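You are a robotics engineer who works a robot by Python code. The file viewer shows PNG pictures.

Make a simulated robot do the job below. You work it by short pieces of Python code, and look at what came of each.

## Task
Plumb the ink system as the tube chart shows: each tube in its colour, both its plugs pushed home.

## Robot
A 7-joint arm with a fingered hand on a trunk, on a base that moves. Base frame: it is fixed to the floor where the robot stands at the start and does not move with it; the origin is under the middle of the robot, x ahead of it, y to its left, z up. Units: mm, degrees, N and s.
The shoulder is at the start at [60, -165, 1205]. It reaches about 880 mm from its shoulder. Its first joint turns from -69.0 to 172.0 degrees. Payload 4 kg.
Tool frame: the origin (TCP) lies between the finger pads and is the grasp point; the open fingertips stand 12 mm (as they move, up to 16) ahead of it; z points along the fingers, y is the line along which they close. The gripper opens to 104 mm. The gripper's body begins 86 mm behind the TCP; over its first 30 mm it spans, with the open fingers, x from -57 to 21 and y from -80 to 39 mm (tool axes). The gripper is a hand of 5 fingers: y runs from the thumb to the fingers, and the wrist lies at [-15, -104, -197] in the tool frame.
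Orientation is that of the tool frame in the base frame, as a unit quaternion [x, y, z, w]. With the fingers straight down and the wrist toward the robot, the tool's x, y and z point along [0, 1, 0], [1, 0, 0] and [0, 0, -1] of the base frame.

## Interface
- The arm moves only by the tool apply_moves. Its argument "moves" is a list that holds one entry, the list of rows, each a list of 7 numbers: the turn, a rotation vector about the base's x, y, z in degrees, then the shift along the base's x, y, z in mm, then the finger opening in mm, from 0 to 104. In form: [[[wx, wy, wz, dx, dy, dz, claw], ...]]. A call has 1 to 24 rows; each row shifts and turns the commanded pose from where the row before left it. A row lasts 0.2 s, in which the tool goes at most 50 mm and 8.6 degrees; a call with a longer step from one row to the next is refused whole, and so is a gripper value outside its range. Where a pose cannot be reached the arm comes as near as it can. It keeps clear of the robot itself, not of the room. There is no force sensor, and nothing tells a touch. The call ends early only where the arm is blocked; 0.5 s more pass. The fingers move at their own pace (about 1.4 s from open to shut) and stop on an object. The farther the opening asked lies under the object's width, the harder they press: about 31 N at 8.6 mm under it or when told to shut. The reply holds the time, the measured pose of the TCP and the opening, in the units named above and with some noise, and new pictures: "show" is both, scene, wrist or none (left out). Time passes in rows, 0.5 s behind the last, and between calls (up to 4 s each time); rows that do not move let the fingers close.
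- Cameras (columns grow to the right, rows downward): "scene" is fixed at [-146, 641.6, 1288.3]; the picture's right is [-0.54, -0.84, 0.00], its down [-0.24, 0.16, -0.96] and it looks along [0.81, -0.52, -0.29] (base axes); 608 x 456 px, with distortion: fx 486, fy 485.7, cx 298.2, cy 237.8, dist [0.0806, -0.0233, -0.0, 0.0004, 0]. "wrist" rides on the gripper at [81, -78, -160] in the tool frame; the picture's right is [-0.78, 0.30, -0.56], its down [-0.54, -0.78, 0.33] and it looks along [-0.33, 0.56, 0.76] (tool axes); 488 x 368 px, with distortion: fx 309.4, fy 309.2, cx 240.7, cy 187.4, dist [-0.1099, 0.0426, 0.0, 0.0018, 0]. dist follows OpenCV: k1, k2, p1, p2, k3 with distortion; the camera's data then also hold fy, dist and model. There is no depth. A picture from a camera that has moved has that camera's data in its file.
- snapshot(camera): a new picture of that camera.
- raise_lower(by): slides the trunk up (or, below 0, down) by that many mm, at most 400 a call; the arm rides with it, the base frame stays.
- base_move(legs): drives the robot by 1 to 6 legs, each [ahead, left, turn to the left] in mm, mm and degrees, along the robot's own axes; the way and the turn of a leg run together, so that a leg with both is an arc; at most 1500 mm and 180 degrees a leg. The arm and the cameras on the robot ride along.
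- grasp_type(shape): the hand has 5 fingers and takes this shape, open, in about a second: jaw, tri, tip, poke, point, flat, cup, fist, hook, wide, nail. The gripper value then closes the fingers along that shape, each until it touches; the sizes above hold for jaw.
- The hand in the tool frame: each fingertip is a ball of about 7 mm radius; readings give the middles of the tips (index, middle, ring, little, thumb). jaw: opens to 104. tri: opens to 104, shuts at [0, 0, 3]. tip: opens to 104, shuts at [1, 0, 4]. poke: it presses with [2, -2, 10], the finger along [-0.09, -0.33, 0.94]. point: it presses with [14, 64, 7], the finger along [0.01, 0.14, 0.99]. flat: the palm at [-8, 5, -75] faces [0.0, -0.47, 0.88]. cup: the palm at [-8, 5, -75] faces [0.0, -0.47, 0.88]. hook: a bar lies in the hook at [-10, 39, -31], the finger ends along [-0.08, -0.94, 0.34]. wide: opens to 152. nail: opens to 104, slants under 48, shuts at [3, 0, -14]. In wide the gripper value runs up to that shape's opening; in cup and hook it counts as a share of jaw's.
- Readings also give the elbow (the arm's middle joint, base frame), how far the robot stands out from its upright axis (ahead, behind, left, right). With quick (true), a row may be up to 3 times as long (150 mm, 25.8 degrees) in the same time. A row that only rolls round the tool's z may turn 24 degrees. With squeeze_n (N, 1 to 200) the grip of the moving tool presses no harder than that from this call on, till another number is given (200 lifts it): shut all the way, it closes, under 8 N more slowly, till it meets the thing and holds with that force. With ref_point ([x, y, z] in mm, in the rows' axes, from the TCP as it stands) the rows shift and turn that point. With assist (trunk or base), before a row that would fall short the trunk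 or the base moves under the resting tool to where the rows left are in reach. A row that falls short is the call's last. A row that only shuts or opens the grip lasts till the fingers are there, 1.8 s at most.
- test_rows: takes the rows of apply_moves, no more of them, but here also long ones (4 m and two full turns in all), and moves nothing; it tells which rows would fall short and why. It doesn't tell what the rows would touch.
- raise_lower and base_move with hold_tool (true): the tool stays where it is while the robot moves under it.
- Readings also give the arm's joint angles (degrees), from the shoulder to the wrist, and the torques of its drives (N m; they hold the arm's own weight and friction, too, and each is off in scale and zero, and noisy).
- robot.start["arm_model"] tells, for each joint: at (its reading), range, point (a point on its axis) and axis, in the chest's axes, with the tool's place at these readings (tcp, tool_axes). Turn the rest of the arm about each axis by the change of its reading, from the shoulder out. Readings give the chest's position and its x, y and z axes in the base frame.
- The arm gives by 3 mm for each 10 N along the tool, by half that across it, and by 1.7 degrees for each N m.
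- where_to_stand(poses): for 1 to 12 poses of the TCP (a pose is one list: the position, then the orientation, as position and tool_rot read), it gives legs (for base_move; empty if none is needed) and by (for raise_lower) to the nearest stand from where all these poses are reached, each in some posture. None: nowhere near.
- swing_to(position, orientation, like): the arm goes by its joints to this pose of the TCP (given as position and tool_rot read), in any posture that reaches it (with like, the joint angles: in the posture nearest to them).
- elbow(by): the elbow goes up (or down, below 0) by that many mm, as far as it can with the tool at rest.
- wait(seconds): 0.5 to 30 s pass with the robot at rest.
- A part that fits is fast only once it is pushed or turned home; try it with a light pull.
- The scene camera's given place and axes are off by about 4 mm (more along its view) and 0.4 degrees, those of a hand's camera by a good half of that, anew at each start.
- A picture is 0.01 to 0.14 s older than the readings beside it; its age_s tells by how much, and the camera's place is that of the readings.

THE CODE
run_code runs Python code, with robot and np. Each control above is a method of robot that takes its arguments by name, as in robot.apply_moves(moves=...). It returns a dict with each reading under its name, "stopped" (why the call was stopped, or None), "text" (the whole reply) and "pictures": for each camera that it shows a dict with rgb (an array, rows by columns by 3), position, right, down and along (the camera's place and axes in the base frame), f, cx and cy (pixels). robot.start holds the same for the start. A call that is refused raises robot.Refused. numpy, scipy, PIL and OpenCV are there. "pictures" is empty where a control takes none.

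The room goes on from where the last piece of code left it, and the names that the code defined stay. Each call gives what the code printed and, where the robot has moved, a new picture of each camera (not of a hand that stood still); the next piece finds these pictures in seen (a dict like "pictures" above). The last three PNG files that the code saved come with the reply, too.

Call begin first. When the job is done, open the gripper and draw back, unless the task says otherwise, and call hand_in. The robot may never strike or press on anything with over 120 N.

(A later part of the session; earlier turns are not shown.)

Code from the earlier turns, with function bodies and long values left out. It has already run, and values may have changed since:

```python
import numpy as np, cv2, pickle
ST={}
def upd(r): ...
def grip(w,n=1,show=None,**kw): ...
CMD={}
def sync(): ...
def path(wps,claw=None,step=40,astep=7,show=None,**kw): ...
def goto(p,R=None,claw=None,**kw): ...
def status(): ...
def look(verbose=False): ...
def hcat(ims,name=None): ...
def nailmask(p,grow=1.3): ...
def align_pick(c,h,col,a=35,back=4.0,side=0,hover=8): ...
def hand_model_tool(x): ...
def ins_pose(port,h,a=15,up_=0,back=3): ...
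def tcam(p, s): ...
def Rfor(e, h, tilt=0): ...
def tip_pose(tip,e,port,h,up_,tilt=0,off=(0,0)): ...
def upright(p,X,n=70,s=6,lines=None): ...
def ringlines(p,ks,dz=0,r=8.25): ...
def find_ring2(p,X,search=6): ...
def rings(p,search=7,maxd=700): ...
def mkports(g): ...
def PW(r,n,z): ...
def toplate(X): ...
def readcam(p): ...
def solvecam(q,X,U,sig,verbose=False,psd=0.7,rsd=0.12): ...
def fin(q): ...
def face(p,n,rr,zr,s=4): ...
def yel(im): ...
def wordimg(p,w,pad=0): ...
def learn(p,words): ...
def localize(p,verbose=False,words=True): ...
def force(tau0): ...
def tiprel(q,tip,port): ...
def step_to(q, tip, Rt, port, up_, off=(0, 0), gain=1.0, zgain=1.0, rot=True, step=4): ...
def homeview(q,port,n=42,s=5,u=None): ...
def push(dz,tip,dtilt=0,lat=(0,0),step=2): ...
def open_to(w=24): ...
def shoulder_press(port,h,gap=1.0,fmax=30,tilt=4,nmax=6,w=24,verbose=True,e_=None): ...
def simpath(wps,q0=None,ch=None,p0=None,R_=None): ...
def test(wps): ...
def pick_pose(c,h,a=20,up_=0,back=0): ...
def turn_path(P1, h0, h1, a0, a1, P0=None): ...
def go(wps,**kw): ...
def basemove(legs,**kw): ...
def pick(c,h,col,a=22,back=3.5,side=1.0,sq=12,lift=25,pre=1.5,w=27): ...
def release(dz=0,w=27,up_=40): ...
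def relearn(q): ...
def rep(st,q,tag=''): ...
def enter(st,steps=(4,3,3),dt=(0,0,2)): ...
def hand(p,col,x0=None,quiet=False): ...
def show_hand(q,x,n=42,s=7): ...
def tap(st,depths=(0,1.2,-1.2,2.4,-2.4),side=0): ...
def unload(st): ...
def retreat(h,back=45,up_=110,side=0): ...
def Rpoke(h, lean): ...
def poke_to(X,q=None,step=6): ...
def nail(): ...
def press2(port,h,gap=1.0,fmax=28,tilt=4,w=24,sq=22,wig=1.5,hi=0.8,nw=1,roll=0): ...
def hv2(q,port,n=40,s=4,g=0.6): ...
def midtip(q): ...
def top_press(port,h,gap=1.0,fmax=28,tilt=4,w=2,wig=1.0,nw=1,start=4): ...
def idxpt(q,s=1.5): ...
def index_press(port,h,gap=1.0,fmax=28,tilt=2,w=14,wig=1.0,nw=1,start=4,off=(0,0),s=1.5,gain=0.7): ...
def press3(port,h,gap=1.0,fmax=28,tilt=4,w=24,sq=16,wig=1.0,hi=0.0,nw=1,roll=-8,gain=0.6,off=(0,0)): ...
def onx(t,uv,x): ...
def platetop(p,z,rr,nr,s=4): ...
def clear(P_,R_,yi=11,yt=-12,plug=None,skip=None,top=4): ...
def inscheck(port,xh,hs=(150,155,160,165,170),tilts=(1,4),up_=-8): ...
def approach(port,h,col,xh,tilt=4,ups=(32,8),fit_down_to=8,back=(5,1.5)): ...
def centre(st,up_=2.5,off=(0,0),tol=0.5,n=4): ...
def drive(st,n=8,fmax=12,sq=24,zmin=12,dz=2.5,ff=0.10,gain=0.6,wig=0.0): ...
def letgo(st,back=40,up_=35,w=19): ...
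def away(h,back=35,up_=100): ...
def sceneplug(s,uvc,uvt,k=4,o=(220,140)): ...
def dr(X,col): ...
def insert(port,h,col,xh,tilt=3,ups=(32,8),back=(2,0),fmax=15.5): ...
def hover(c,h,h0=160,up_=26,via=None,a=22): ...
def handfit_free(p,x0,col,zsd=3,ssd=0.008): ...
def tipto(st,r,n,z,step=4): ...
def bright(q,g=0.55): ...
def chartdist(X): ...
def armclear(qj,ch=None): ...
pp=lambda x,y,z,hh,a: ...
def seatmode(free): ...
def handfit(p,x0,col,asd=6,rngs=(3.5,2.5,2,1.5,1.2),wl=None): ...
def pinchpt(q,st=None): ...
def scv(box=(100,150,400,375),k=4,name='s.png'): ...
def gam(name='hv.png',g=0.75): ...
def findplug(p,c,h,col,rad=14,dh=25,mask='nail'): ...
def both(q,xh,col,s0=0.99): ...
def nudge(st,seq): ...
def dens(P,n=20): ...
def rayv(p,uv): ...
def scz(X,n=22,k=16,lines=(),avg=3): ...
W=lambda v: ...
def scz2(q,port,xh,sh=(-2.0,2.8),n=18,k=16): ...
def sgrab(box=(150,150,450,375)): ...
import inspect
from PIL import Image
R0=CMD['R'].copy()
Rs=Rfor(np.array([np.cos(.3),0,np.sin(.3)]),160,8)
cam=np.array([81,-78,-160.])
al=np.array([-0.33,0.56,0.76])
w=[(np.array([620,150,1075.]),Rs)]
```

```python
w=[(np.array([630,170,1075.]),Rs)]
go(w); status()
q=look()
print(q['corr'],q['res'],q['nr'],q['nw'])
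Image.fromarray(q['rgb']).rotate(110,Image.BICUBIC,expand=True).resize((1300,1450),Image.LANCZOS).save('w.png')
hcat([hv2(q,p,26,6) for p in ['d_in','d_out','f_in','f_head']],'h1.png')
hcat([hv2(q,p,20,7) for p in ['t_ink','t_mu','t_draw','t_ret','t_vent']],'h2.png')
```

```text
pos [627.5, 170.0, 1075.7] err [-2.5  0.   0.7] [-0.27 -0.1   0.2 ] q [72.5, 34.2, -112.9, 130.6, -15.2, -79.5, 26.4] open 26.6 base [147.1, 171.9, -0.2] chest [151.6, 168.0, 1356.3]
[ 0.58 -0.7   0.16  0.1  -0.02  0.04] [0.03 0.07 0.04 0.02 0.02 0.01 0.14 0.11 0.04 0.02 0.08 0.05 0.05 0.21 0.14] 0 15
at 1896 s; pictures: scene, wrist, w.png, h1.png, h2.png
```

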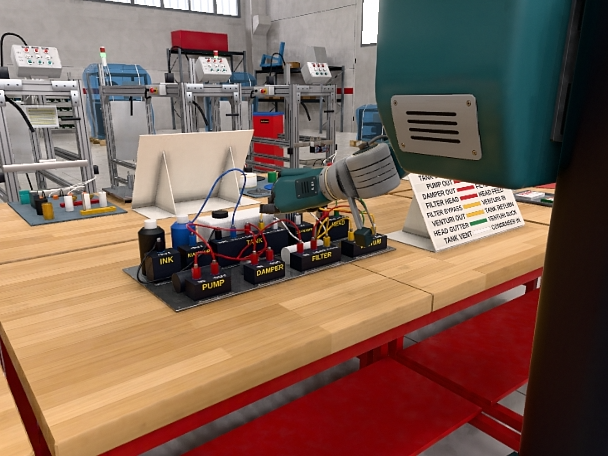

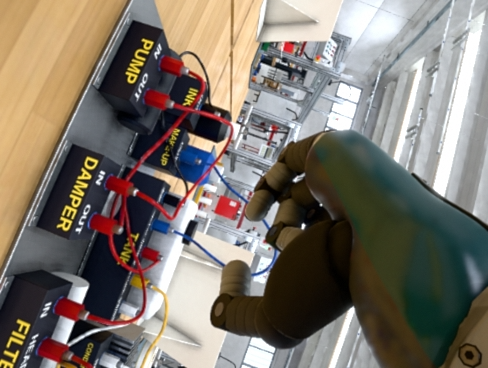

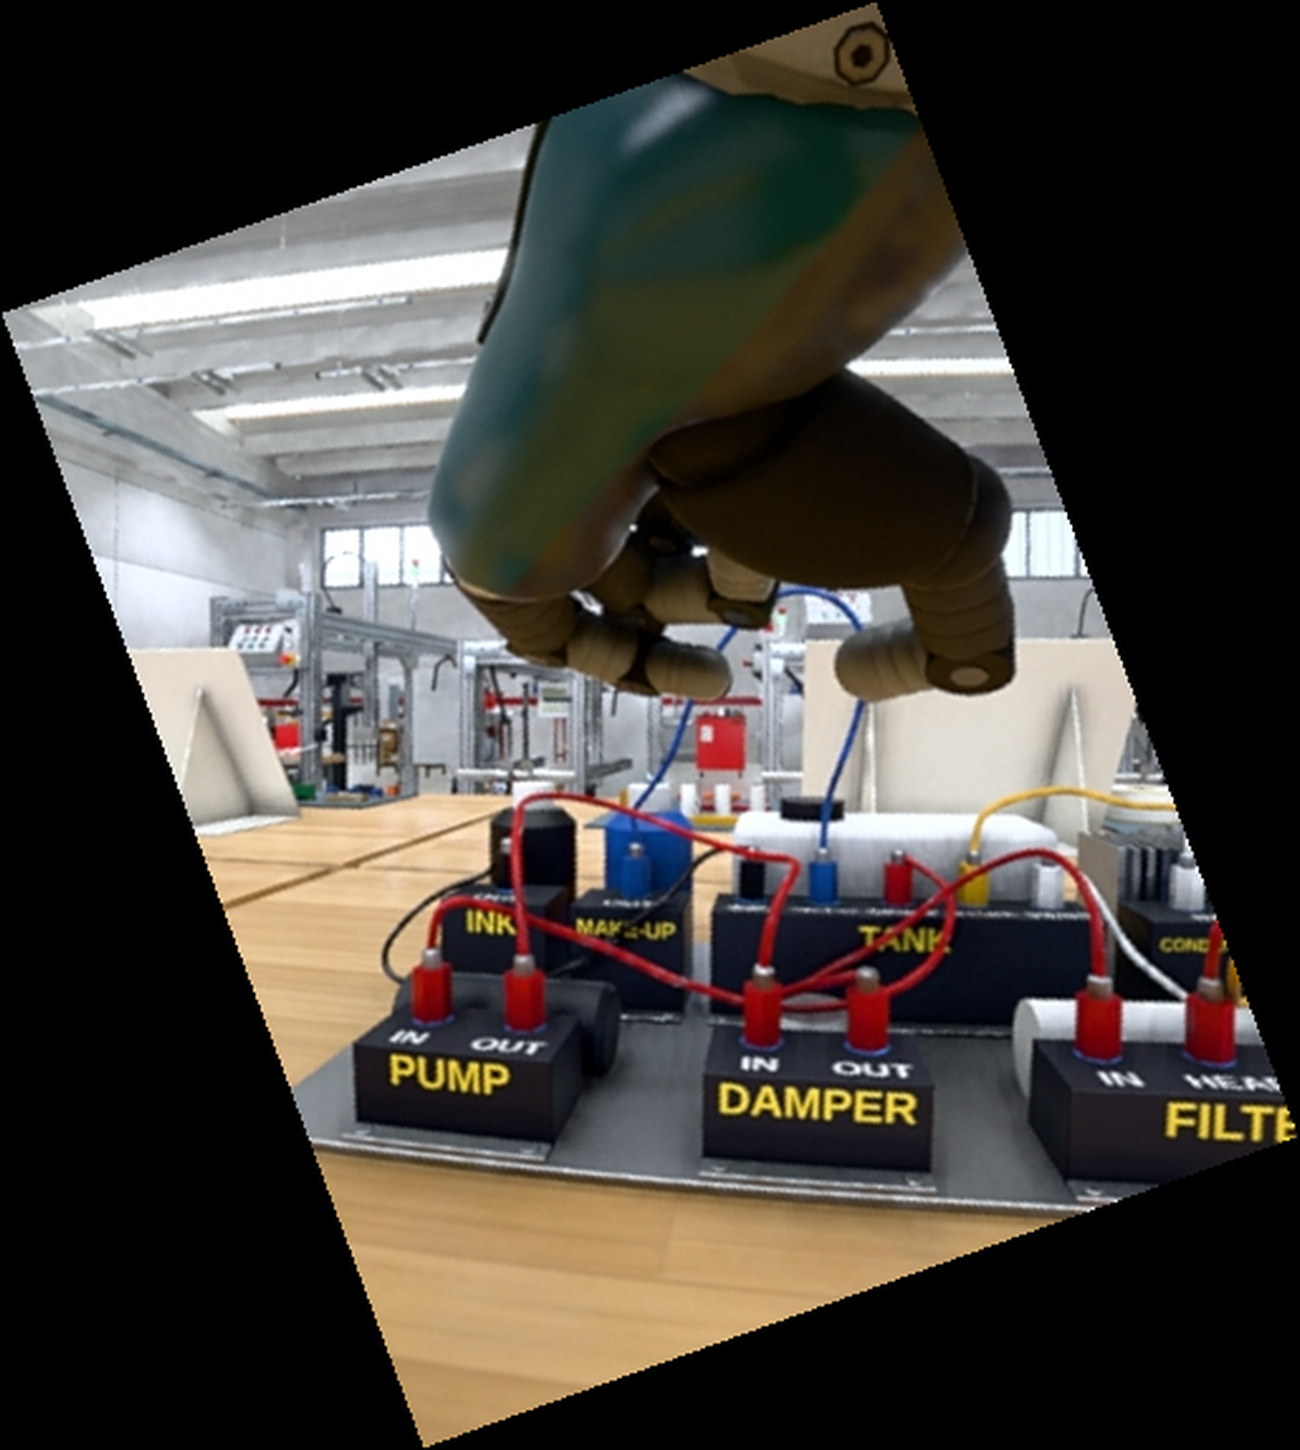

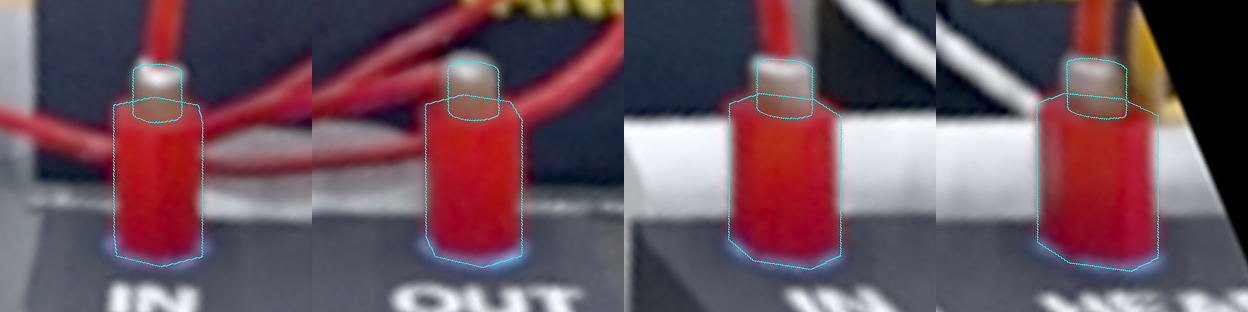

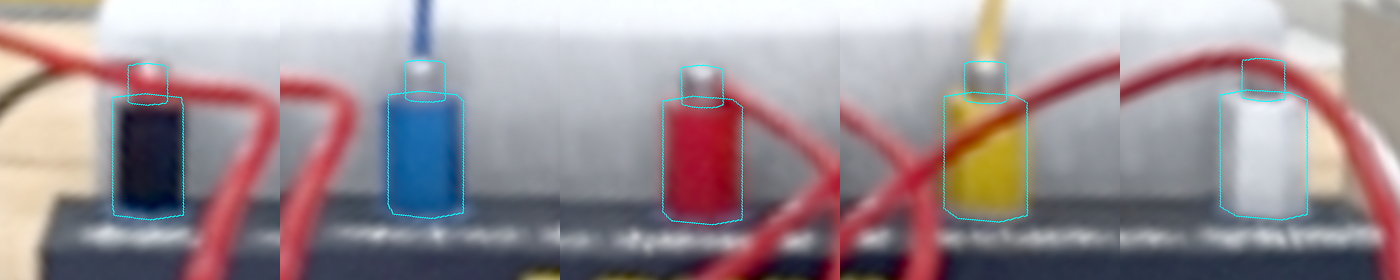

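```python
basemove([[0,-190,0]]); status()
print(ST.keys() if isinstance(ST,dict) else type(ST))
q=look()
print(q['corr'],q['res'],q['nr'],q['nw'])
Image.fromarray(q['rgb']).rotate(110,Image.BICUBIC,expand=True).resize((1300,1450),Image.LANCZOS).save('w.png')
hcat([hv2(q,p,26,6) for p in ['d_out','f_in','f_head','f_byp','v_in']],'h1.png')
hcat([hv2(q,p,20,7) for p in ['t_ret','t_vent','cond','h_feed','h_gut']],'h2.png')
```

```text
pos [628.1, -13.6, 1075.7] err [0. 0. 0.] [0. 0. 0.] q [72.5, 34.2, -112.8, 130.7, -15.1, -79.6, 26.3] open 26.6 base [147.6, -15.3, 0.0] chest [151.0, -17.2, 1355.0]
pos [628.1, -13.6, 1075.7] err [0. 0. 0.] [0. 0. 0.] q [72.5, 34.2, -112.8, 130.7, -15.1, -79.6, 26.3] open 26.6 base [147.6, -15.3, 0.0] chest [151.0, -17.2, 1355.0]
dict_keys(['stopped', 'time', 'position', 'tool_rot', 'opening', 'shape', 'fingertips', 'joint angles', 'joint torques', 'elbow', 'trunk travel left (down, up)', 'robot x, y, heading', 'stands out', 'chest position', 'chest axes', "joints allow a turn about the tool's z of", 'claw', 'out of reach, approached as far as the arm can'])
[-0.43 -0.21  0.36  0.03  0.06  0.14] [0.04 0.1  0.02 0.04 0.08 0.07 0.06 0.06 0.02 0.04 0.1  0.02 0.03 0.02 0.02 0.06 0.09 0.07] 0 18
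at 1899 s; pictures: scene, wrist, w.png, h1.png, h2.png
```

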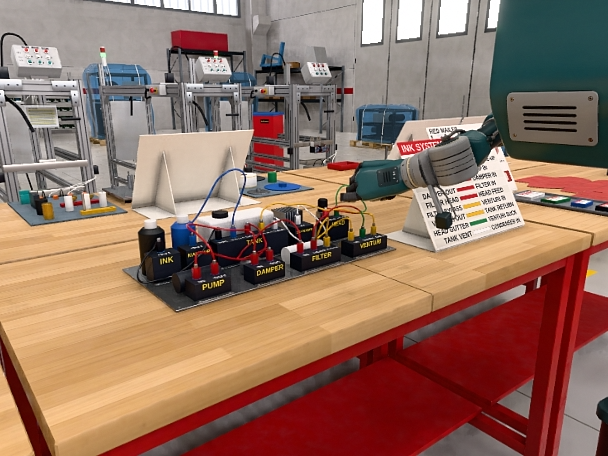

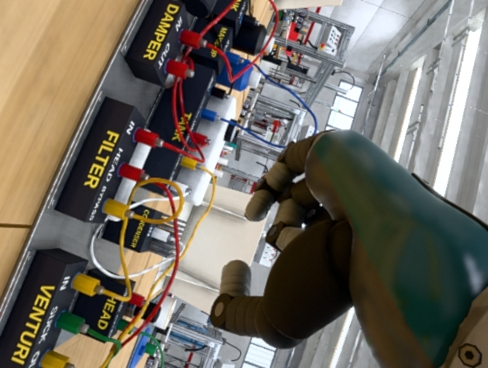

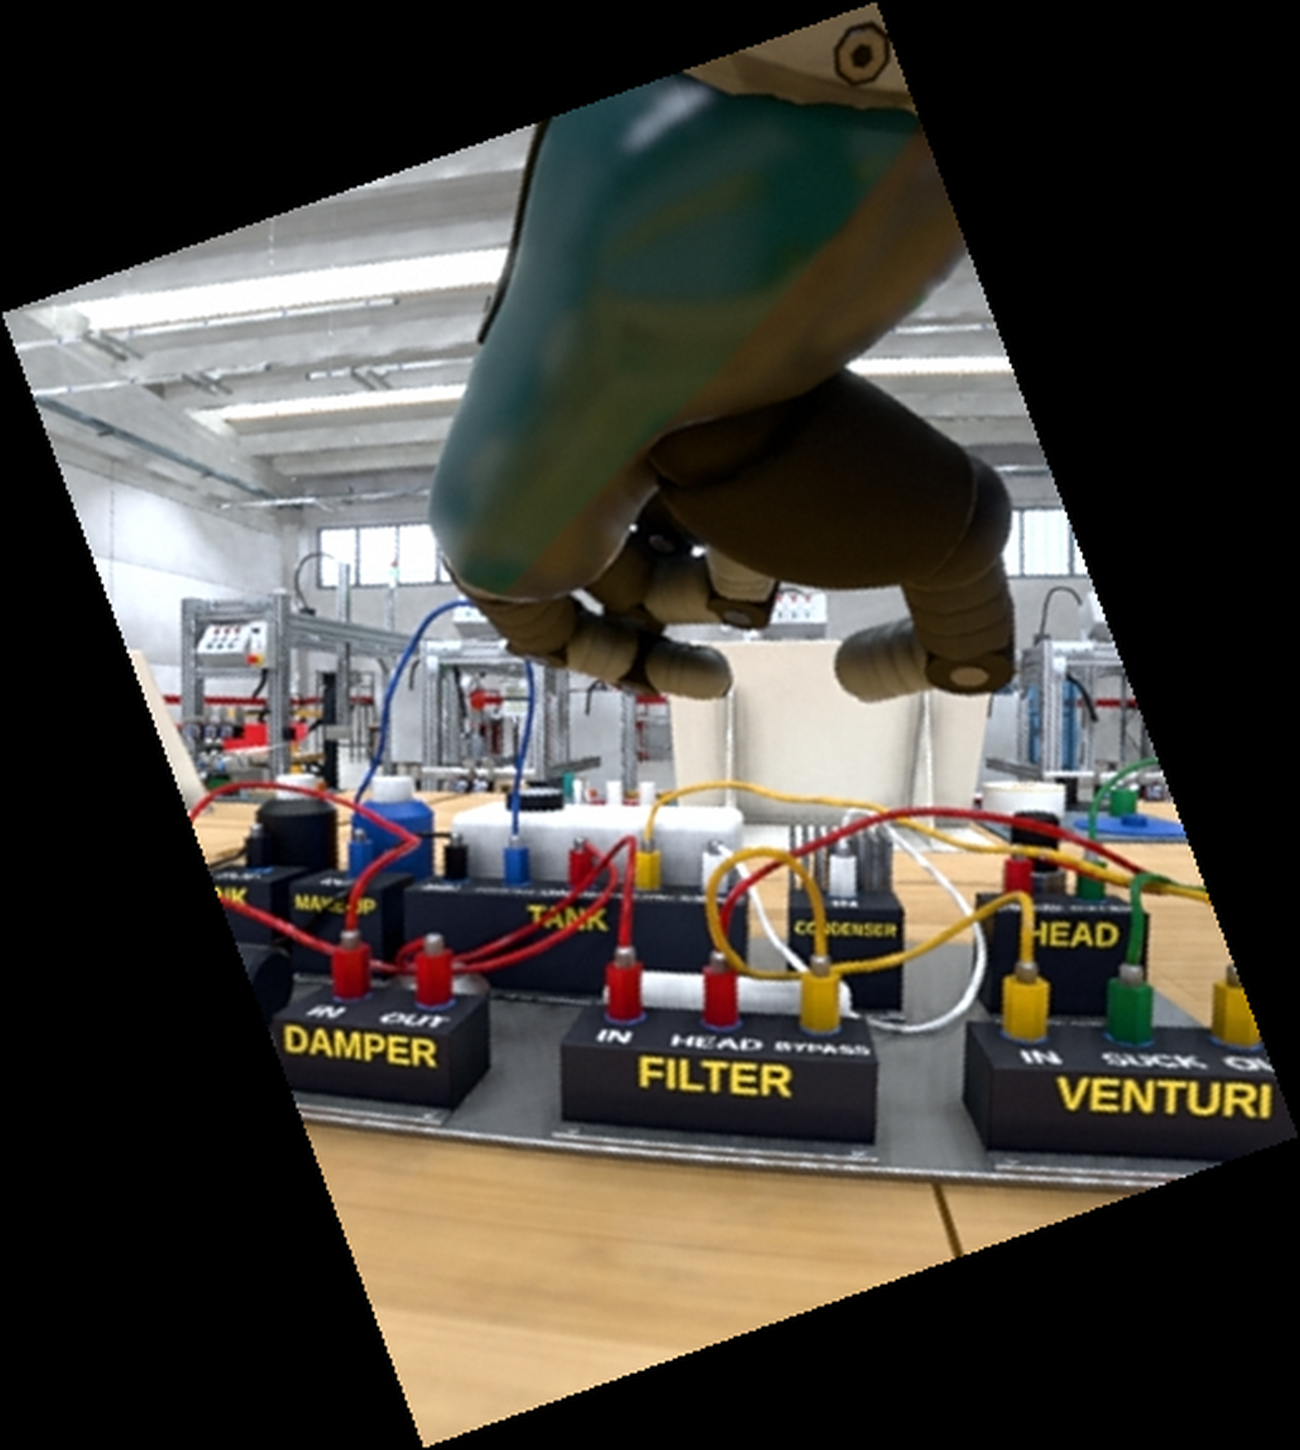

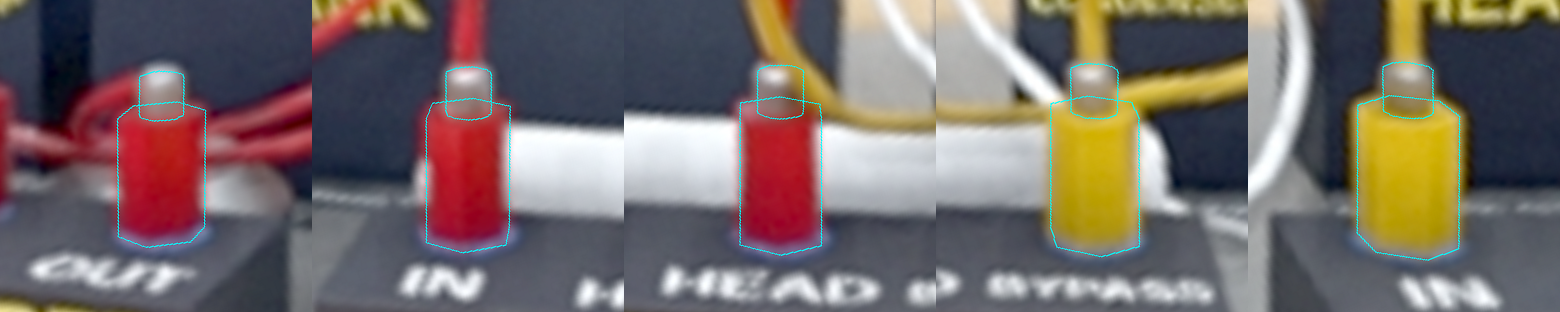

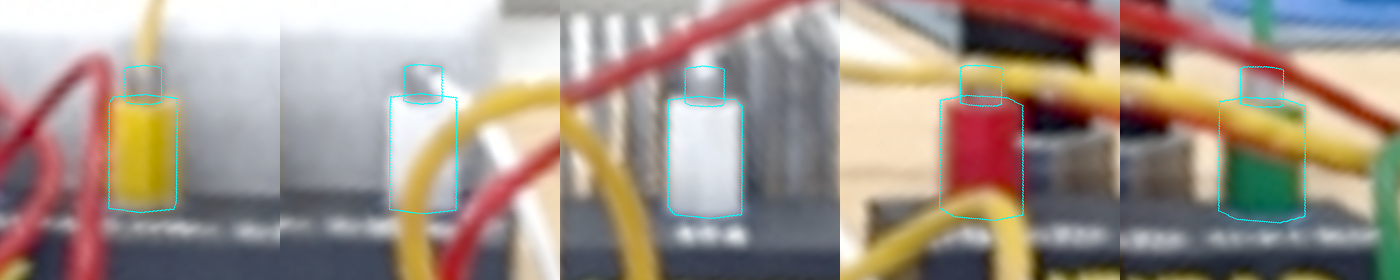

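```python
w=[(np.array([635,-105,1075.]),Rs)]
print(test(w))
go(w); status()
q=look()
print(q['corr'],q['res'],q['nr'],q['nw'])
Image.fromarray(q['rgb']).rotate(110,Image.BICUBIC,expand=True).resize((1300,1450),Image.LANCZOS).save('w.png')
hcat([hv2(q,p,26,6) for p in ['f_byp','v_in','v_suck','v_out']],'h1.png')
hcat([hv2(q,p,20,7) for p in ['t_vent','cond','h_feed','h_gut']],'h2.png')
```

```text
every row is in reach
pos [631.4, -105.7, 1078.4] err [-3.6 -0.7  3.4] [-0.12  0.03  0.01] q [76.2, 53.0, -116.8, 135.6, -20.3, -66.3, 28.0] open 26.6 base [147.6, -15.7, 0.0] chest [150.9, -18.3, 1352.3]
[ 0.77  0.45  0.43  0.14 -0.08  0.04] [0.02 0.02 0.02 0.01 0.19 0.13 0.02 0.13 0.02 0.01 0.01 0.02 0.03 0.05 0.02] 0 15
at 1900 s; pictures: scene, wrist, w.png, h1.png, h2.png
```

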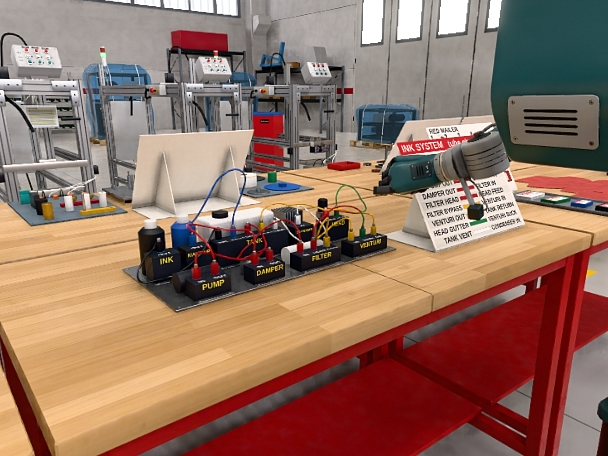

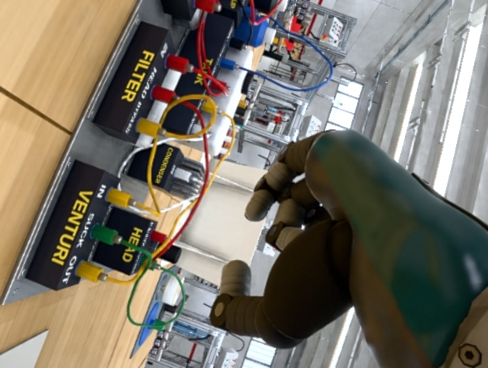

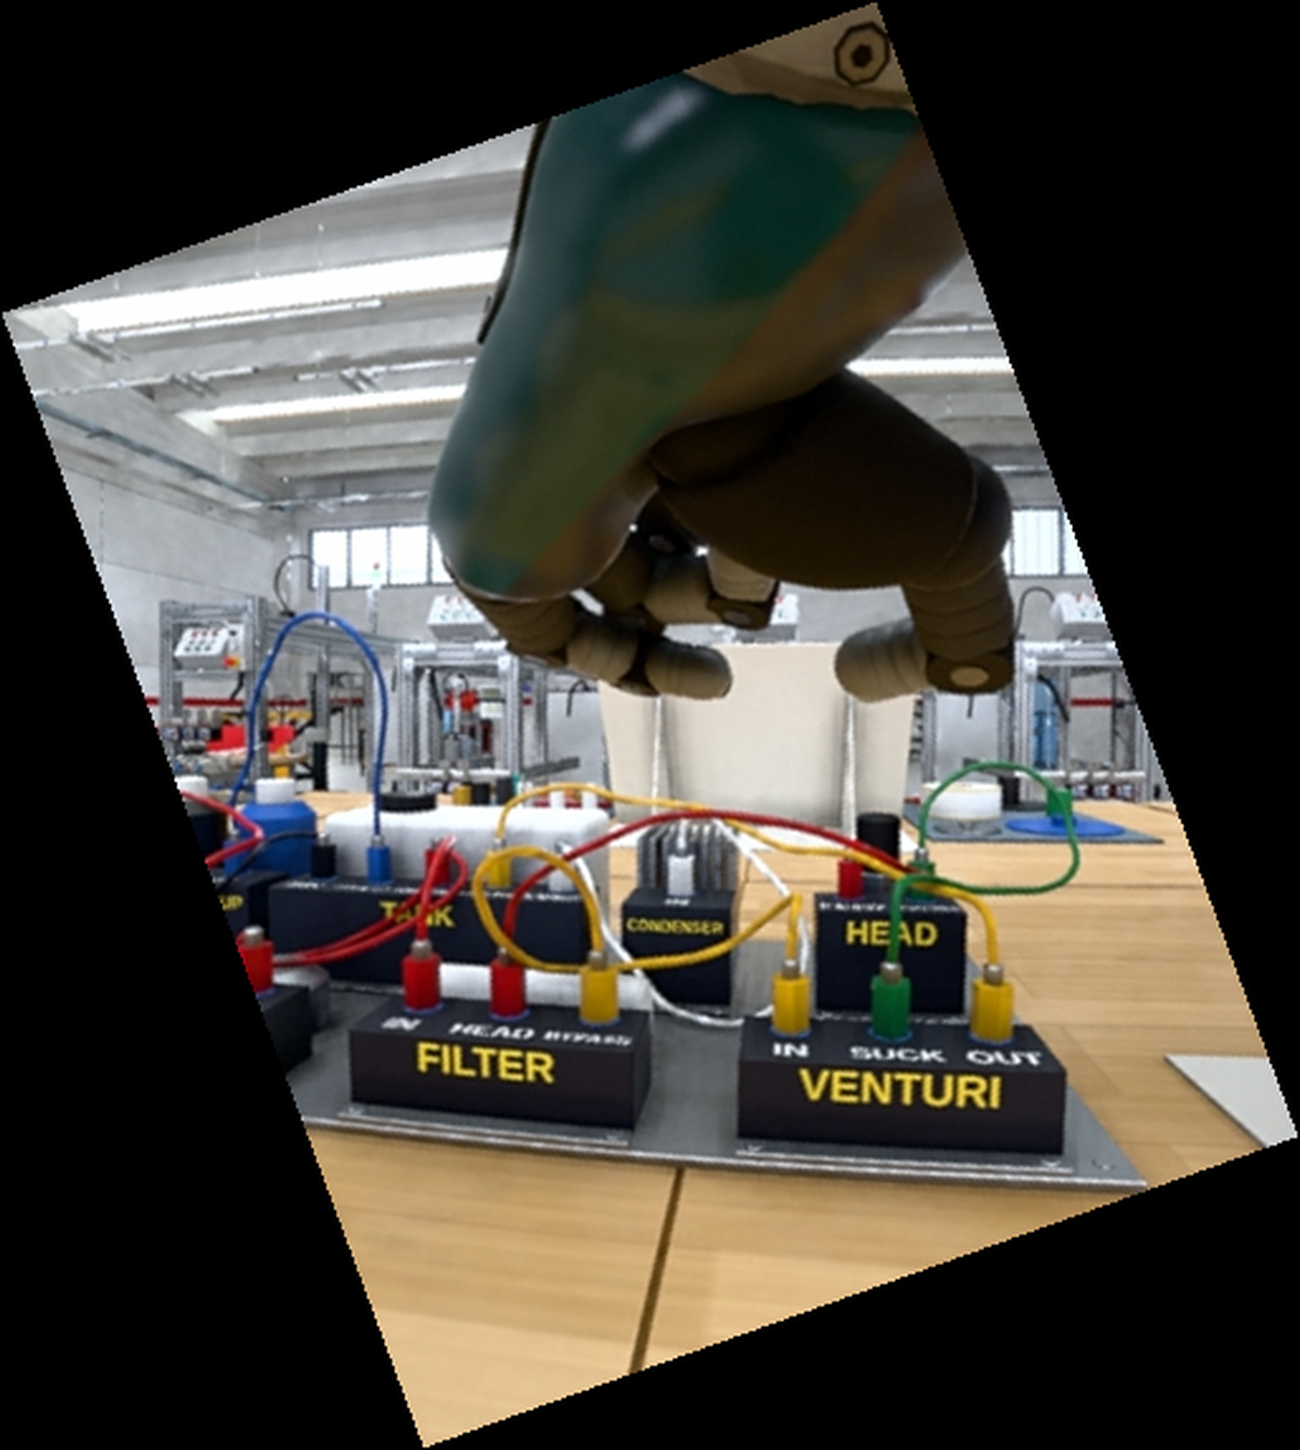

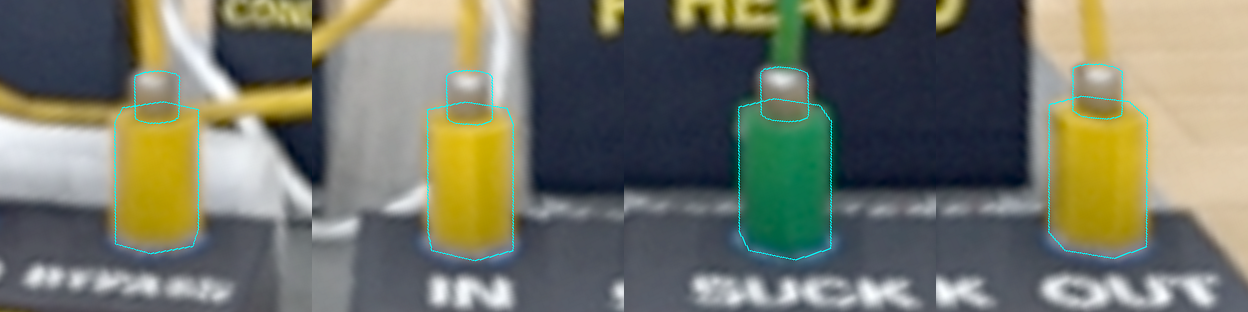

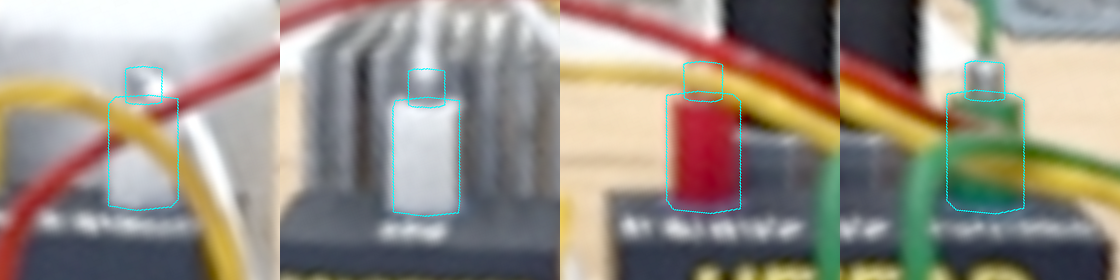

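```python
go([(np.array([630,-10,1080.]),Rs)])
basemove([[0,150,0]])
w=[(np.array([660,165,1060.]),Rs),(np.array([668,165,1010.]),Rs)]
print(test(w))
go(w); status()
q=look()
print(q['corr'],q['res'],q['nr'],q['nw'])
Image.fromarray(q['rgb']).rotate(110,Image.BICUBIC,expand=True).resize((1300,1450),Image.LANCZOS).save('w.png')
hcat([hv2(q,p,28,8) for p in ['d_in','d_out','f_in']],'h1.png')
```

```text
pos [630.2, 151.5, 1079.7] err [0. 0. 0.] [0. 0. 0.] q [72.1, 33.0, -111.4, 130.1, -14.0, -80.4, 25.6] open 26.6 base [148.0, 145.3, -0.1] chest [150.9, 140.9, 1356.9]
every row is in reach
pos [666.1, 162.8, 1011.4] err [-1.9 -2.2  1.4] [-0.05  0.12 -0.09] q [66.4, 29.3, -113.0, 115.6, -20.2, -72.1, 30.5] open 26.6 base [148.0, 145.7, -0.1] chest [151.2, 140.5, 1356.0]
[-0.51 -1.59 -1.15  0.   -0.14 -0.01] [0.04 0.01 0.03 0.01 0.14 0.02 0.03 0.02 0.03 0.14 0.17] 0 11
at 1905 s; pictures: scene, wrist, w.png, h1.png
```

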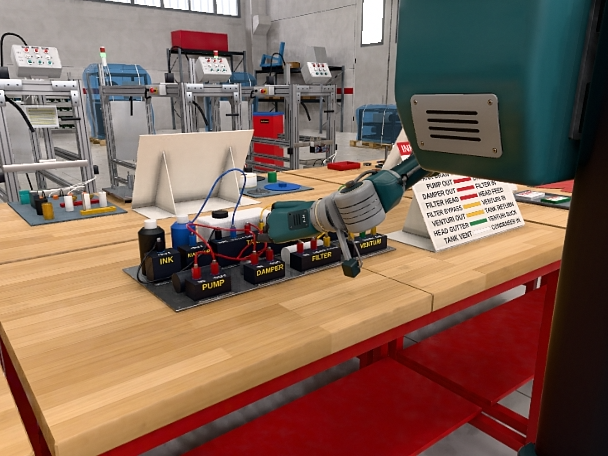

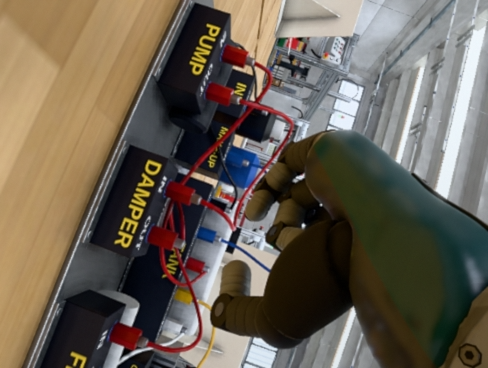

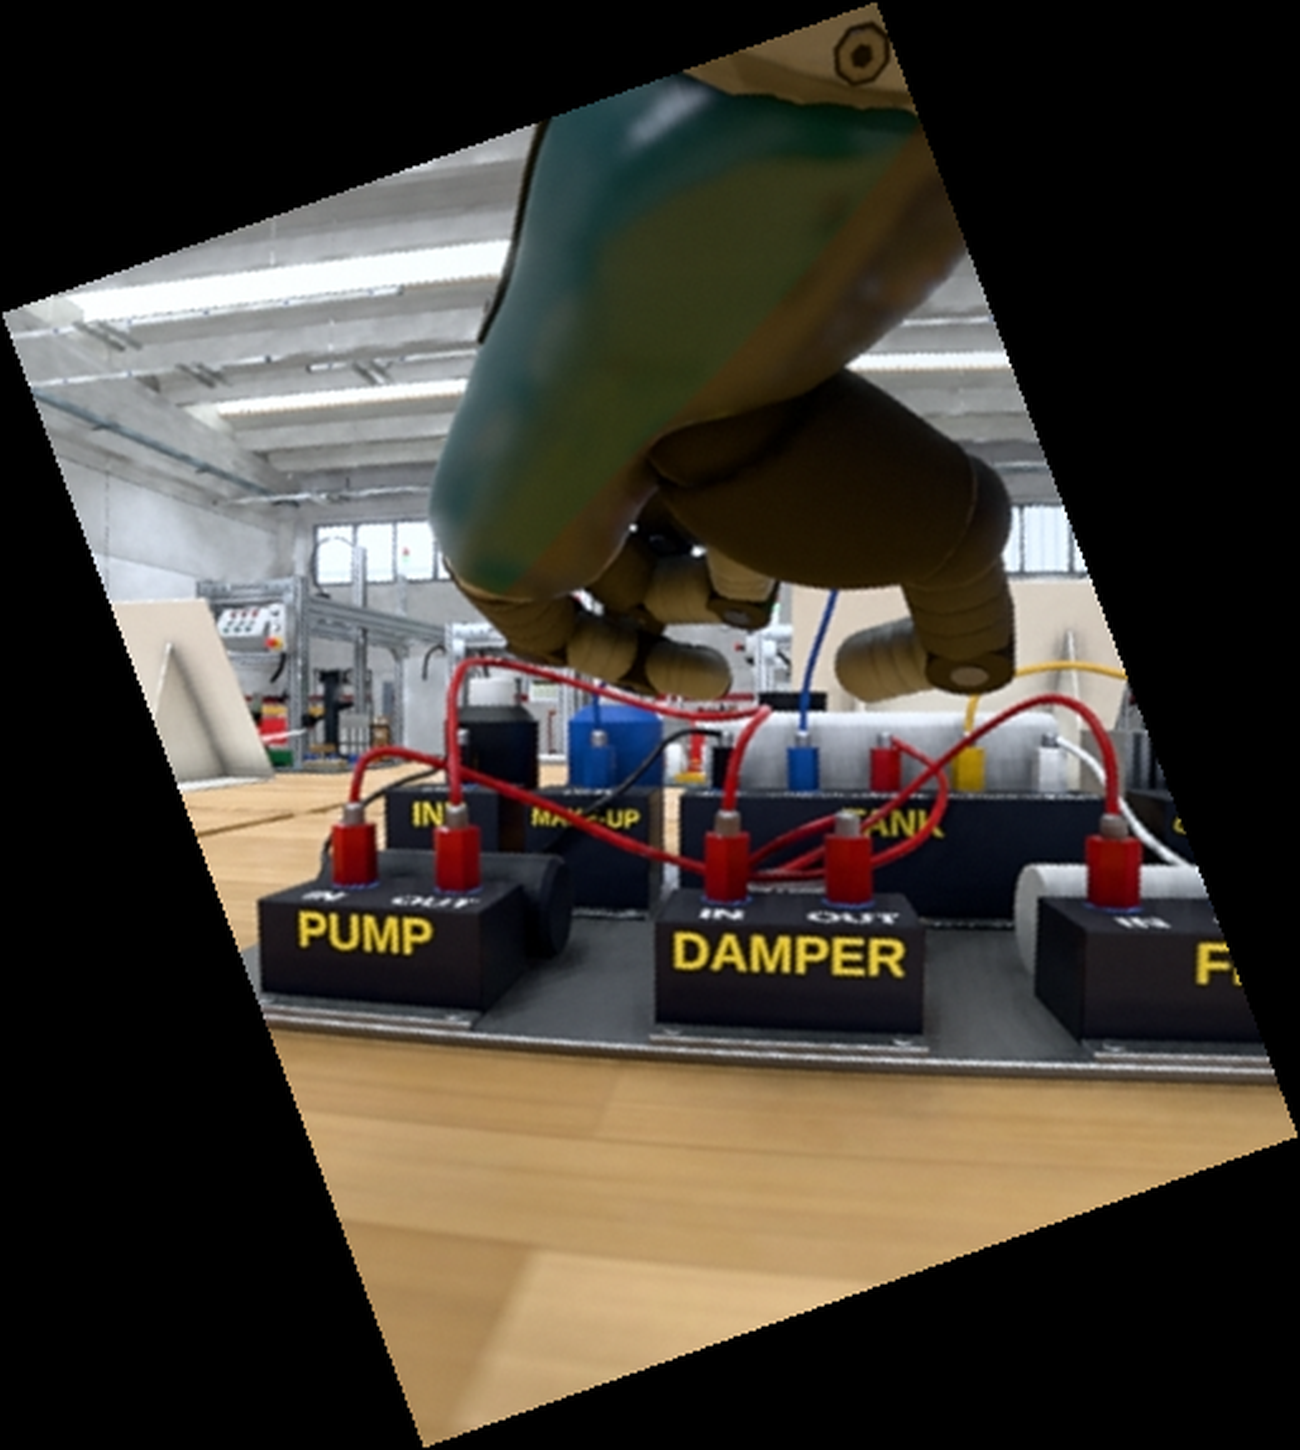

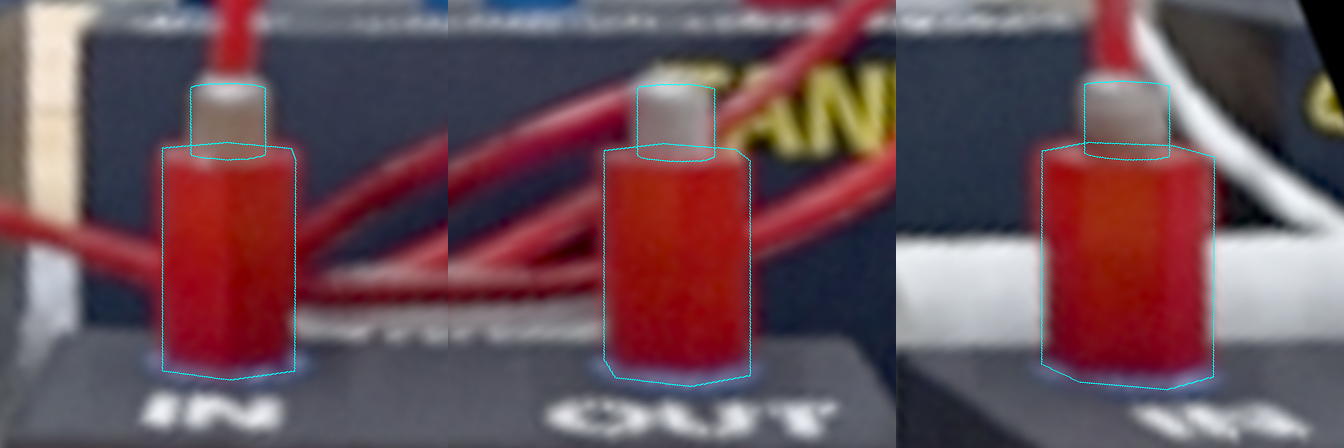

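```python
go([(np.array([645,165,1080.]),Rs),(np.array([630,165,1150.]),Rs)])
grip(100,20)
basemove([[-150,0,0]])
basemove([[0,-120,0]])
upd(robot.wait(seconds=5)); status()
scv((380,110,540,260),7,'c.png')
scv((120,160,410,320),5,'s.png')
```

```text
pos [477.1, 160.6, 1150.5] err [0. 0. 0.] [0. 0. 0.] q [78.6, 31.3, -103.9, 135.7, -1.6, -85.3, 20.8] open 95.0 base [-2.0, 142.1, -0.3] chest [0.3, 140.9, 1356.9]
pos [476.0, 40.9, 1150.9] err [0. 0. 0.] [0. 0. 0.] q [78.6, 31.3, -103.9, 135.8, -1.6, -85.3, 20.8] open 95.0 base [-1.1, 19.2, -0.3] chest [-1.2, 19.5, 1356.3]
pos [475.9, 40.6, 1151.0] err [-0.1 -0.3  0.1] [0. 0. 0.] q [78.6, 31.3, -103.9, 135.8, -1.6, -85.3, 20.8] open 95.0 base [-1.1, 19.1, -0.3] chest [-1.2, 19.3, 1356.3]
at 1920 s; pictures: scene, wrist, c.png, s.png
```

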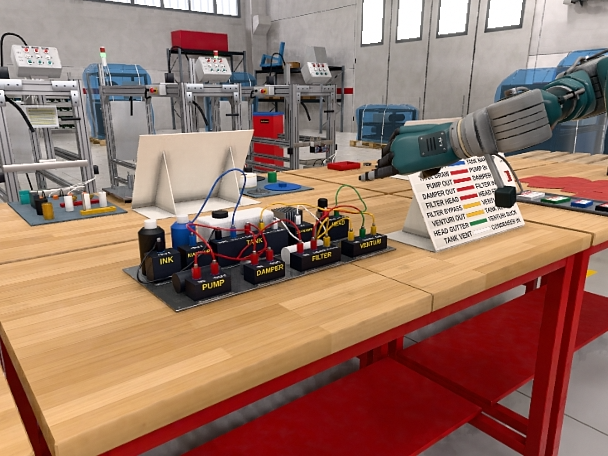

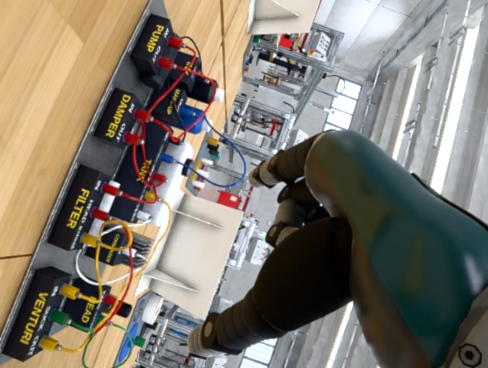

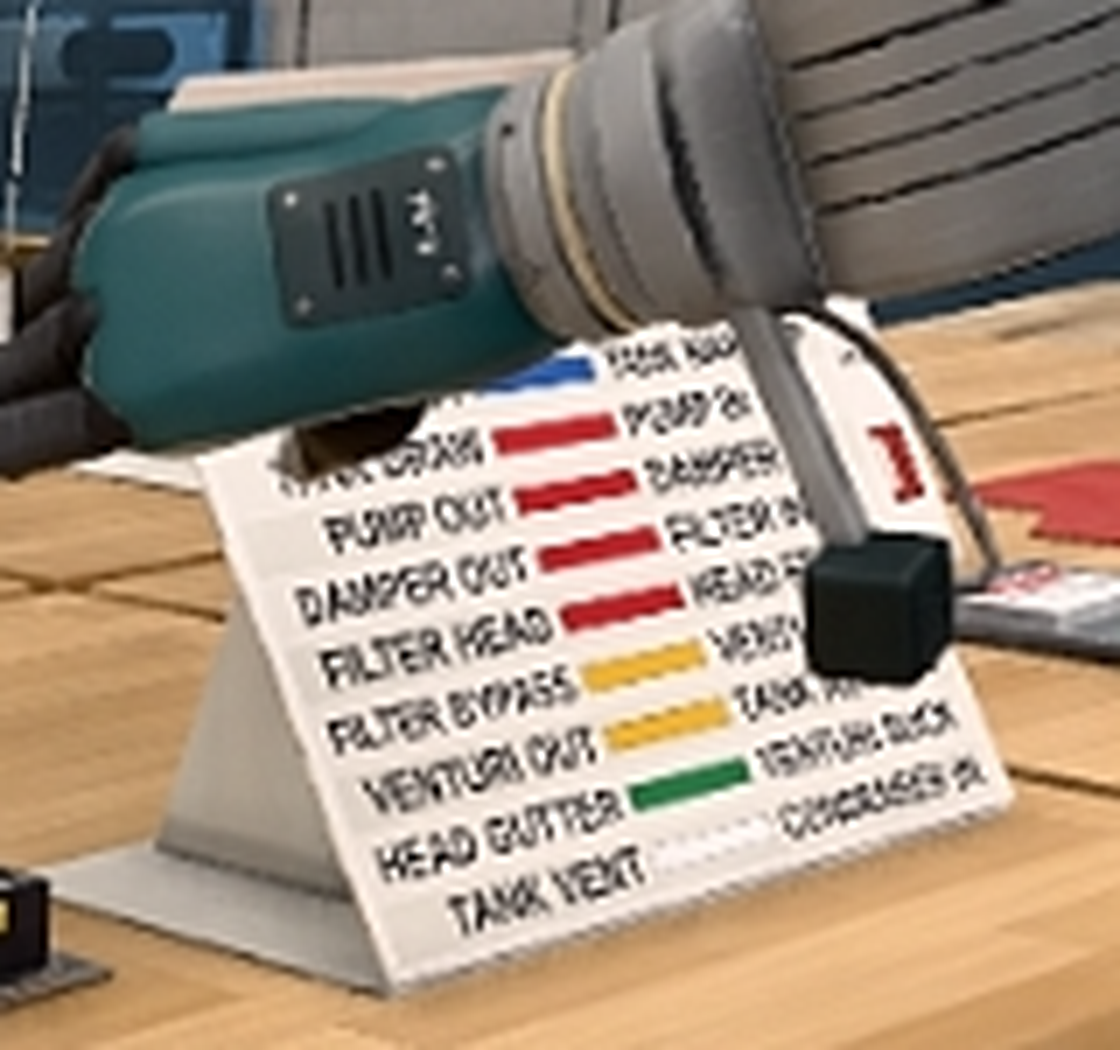

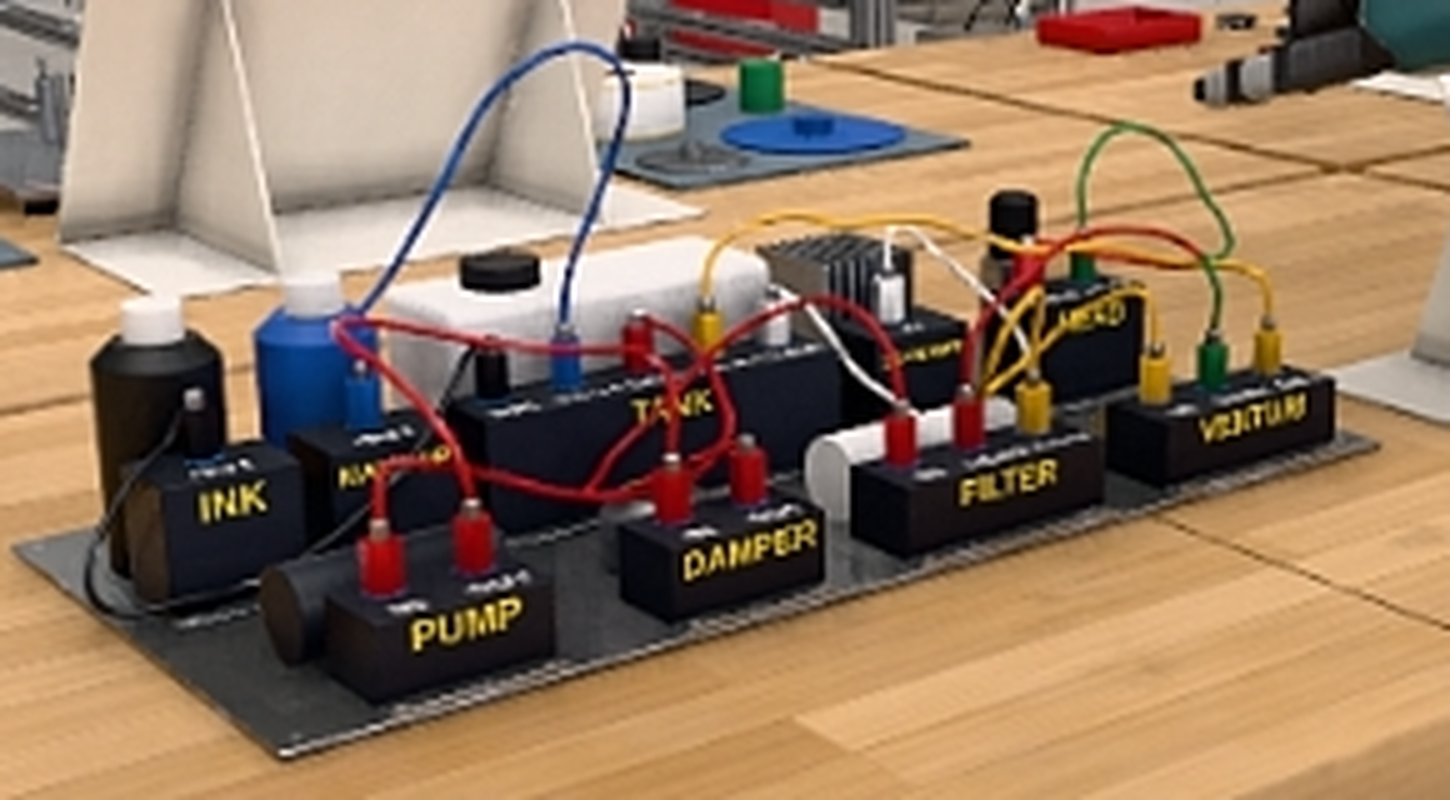

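```python
print(ST['trunk travel left (down, up)'])
upd(robot.raise_lower(by=min(110,ST['trunk travel left (down, up)'][1]))); sync(); status()
scv((380,110,540,260),7,'c.png')
```

```text
[-852.0, 58.0]
pos [476.9, 41.4, 1208.1] err [0. 0. 0.] [0. 0. 0.] q [78.8, 31.3, -103.6, 135.9, -1.2, -85.5, 20.7] open 95.0 base [-1.2, 19.1, -0.3] chest [-0.6, 18.5, 1411.6]
at 1922 s; pictures: scene, wrist, c.png
```

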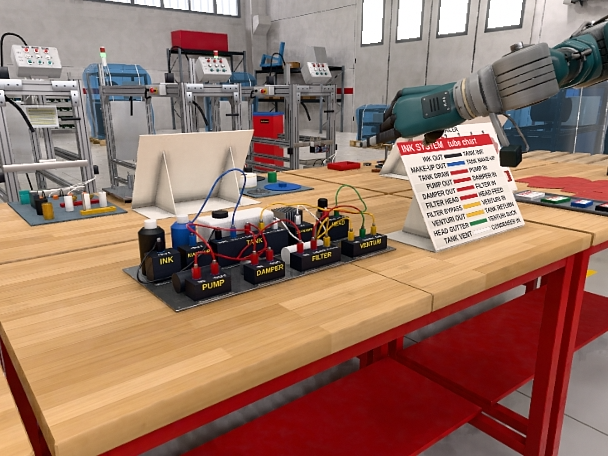

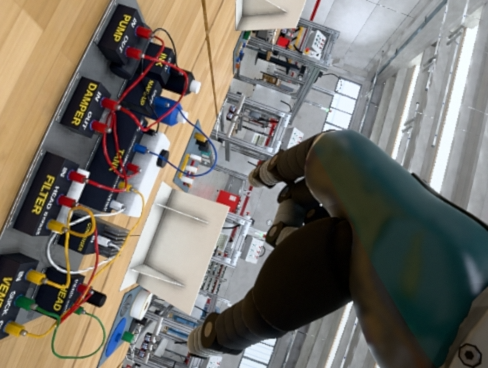

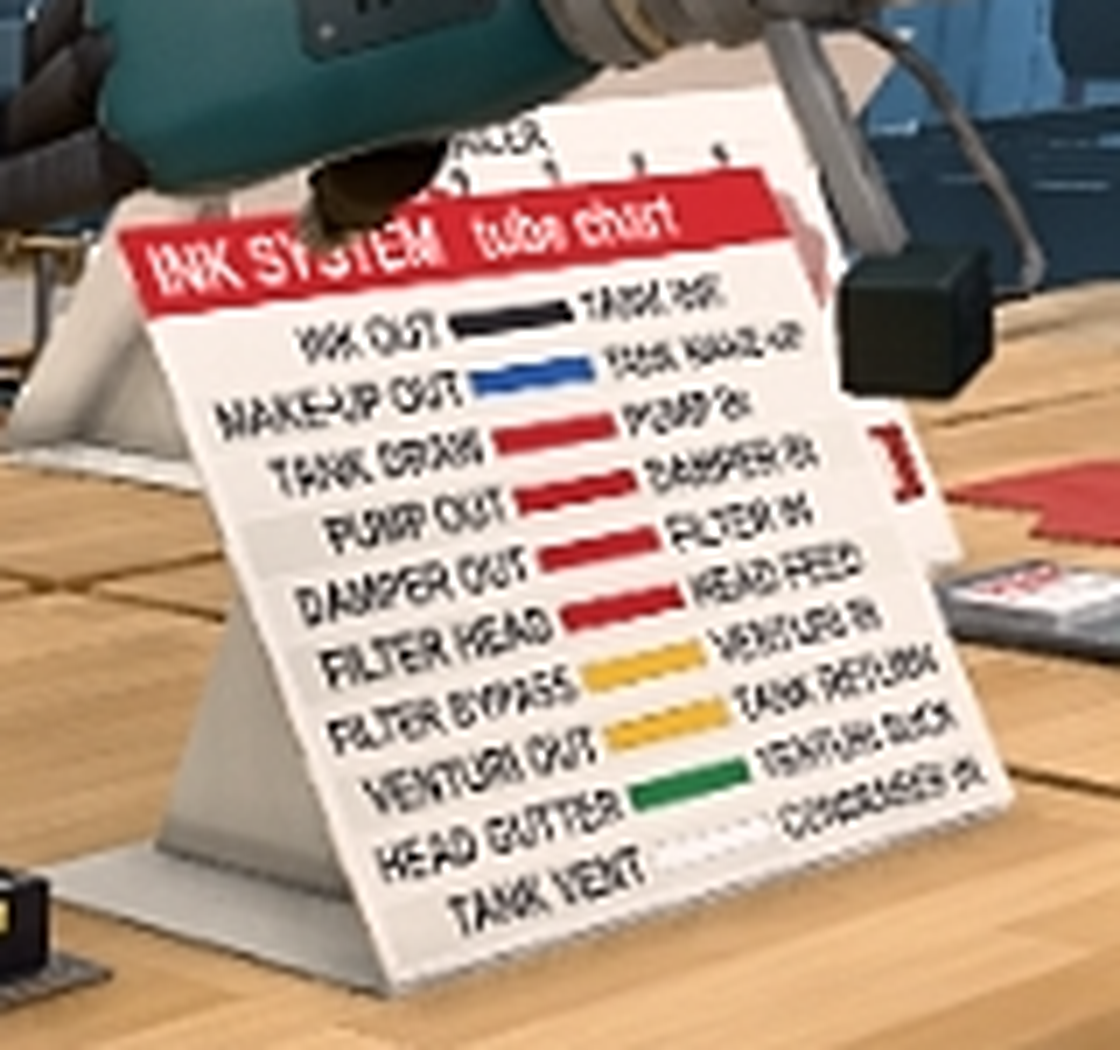

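Request:
hand_in()

```text
Handed in.
```

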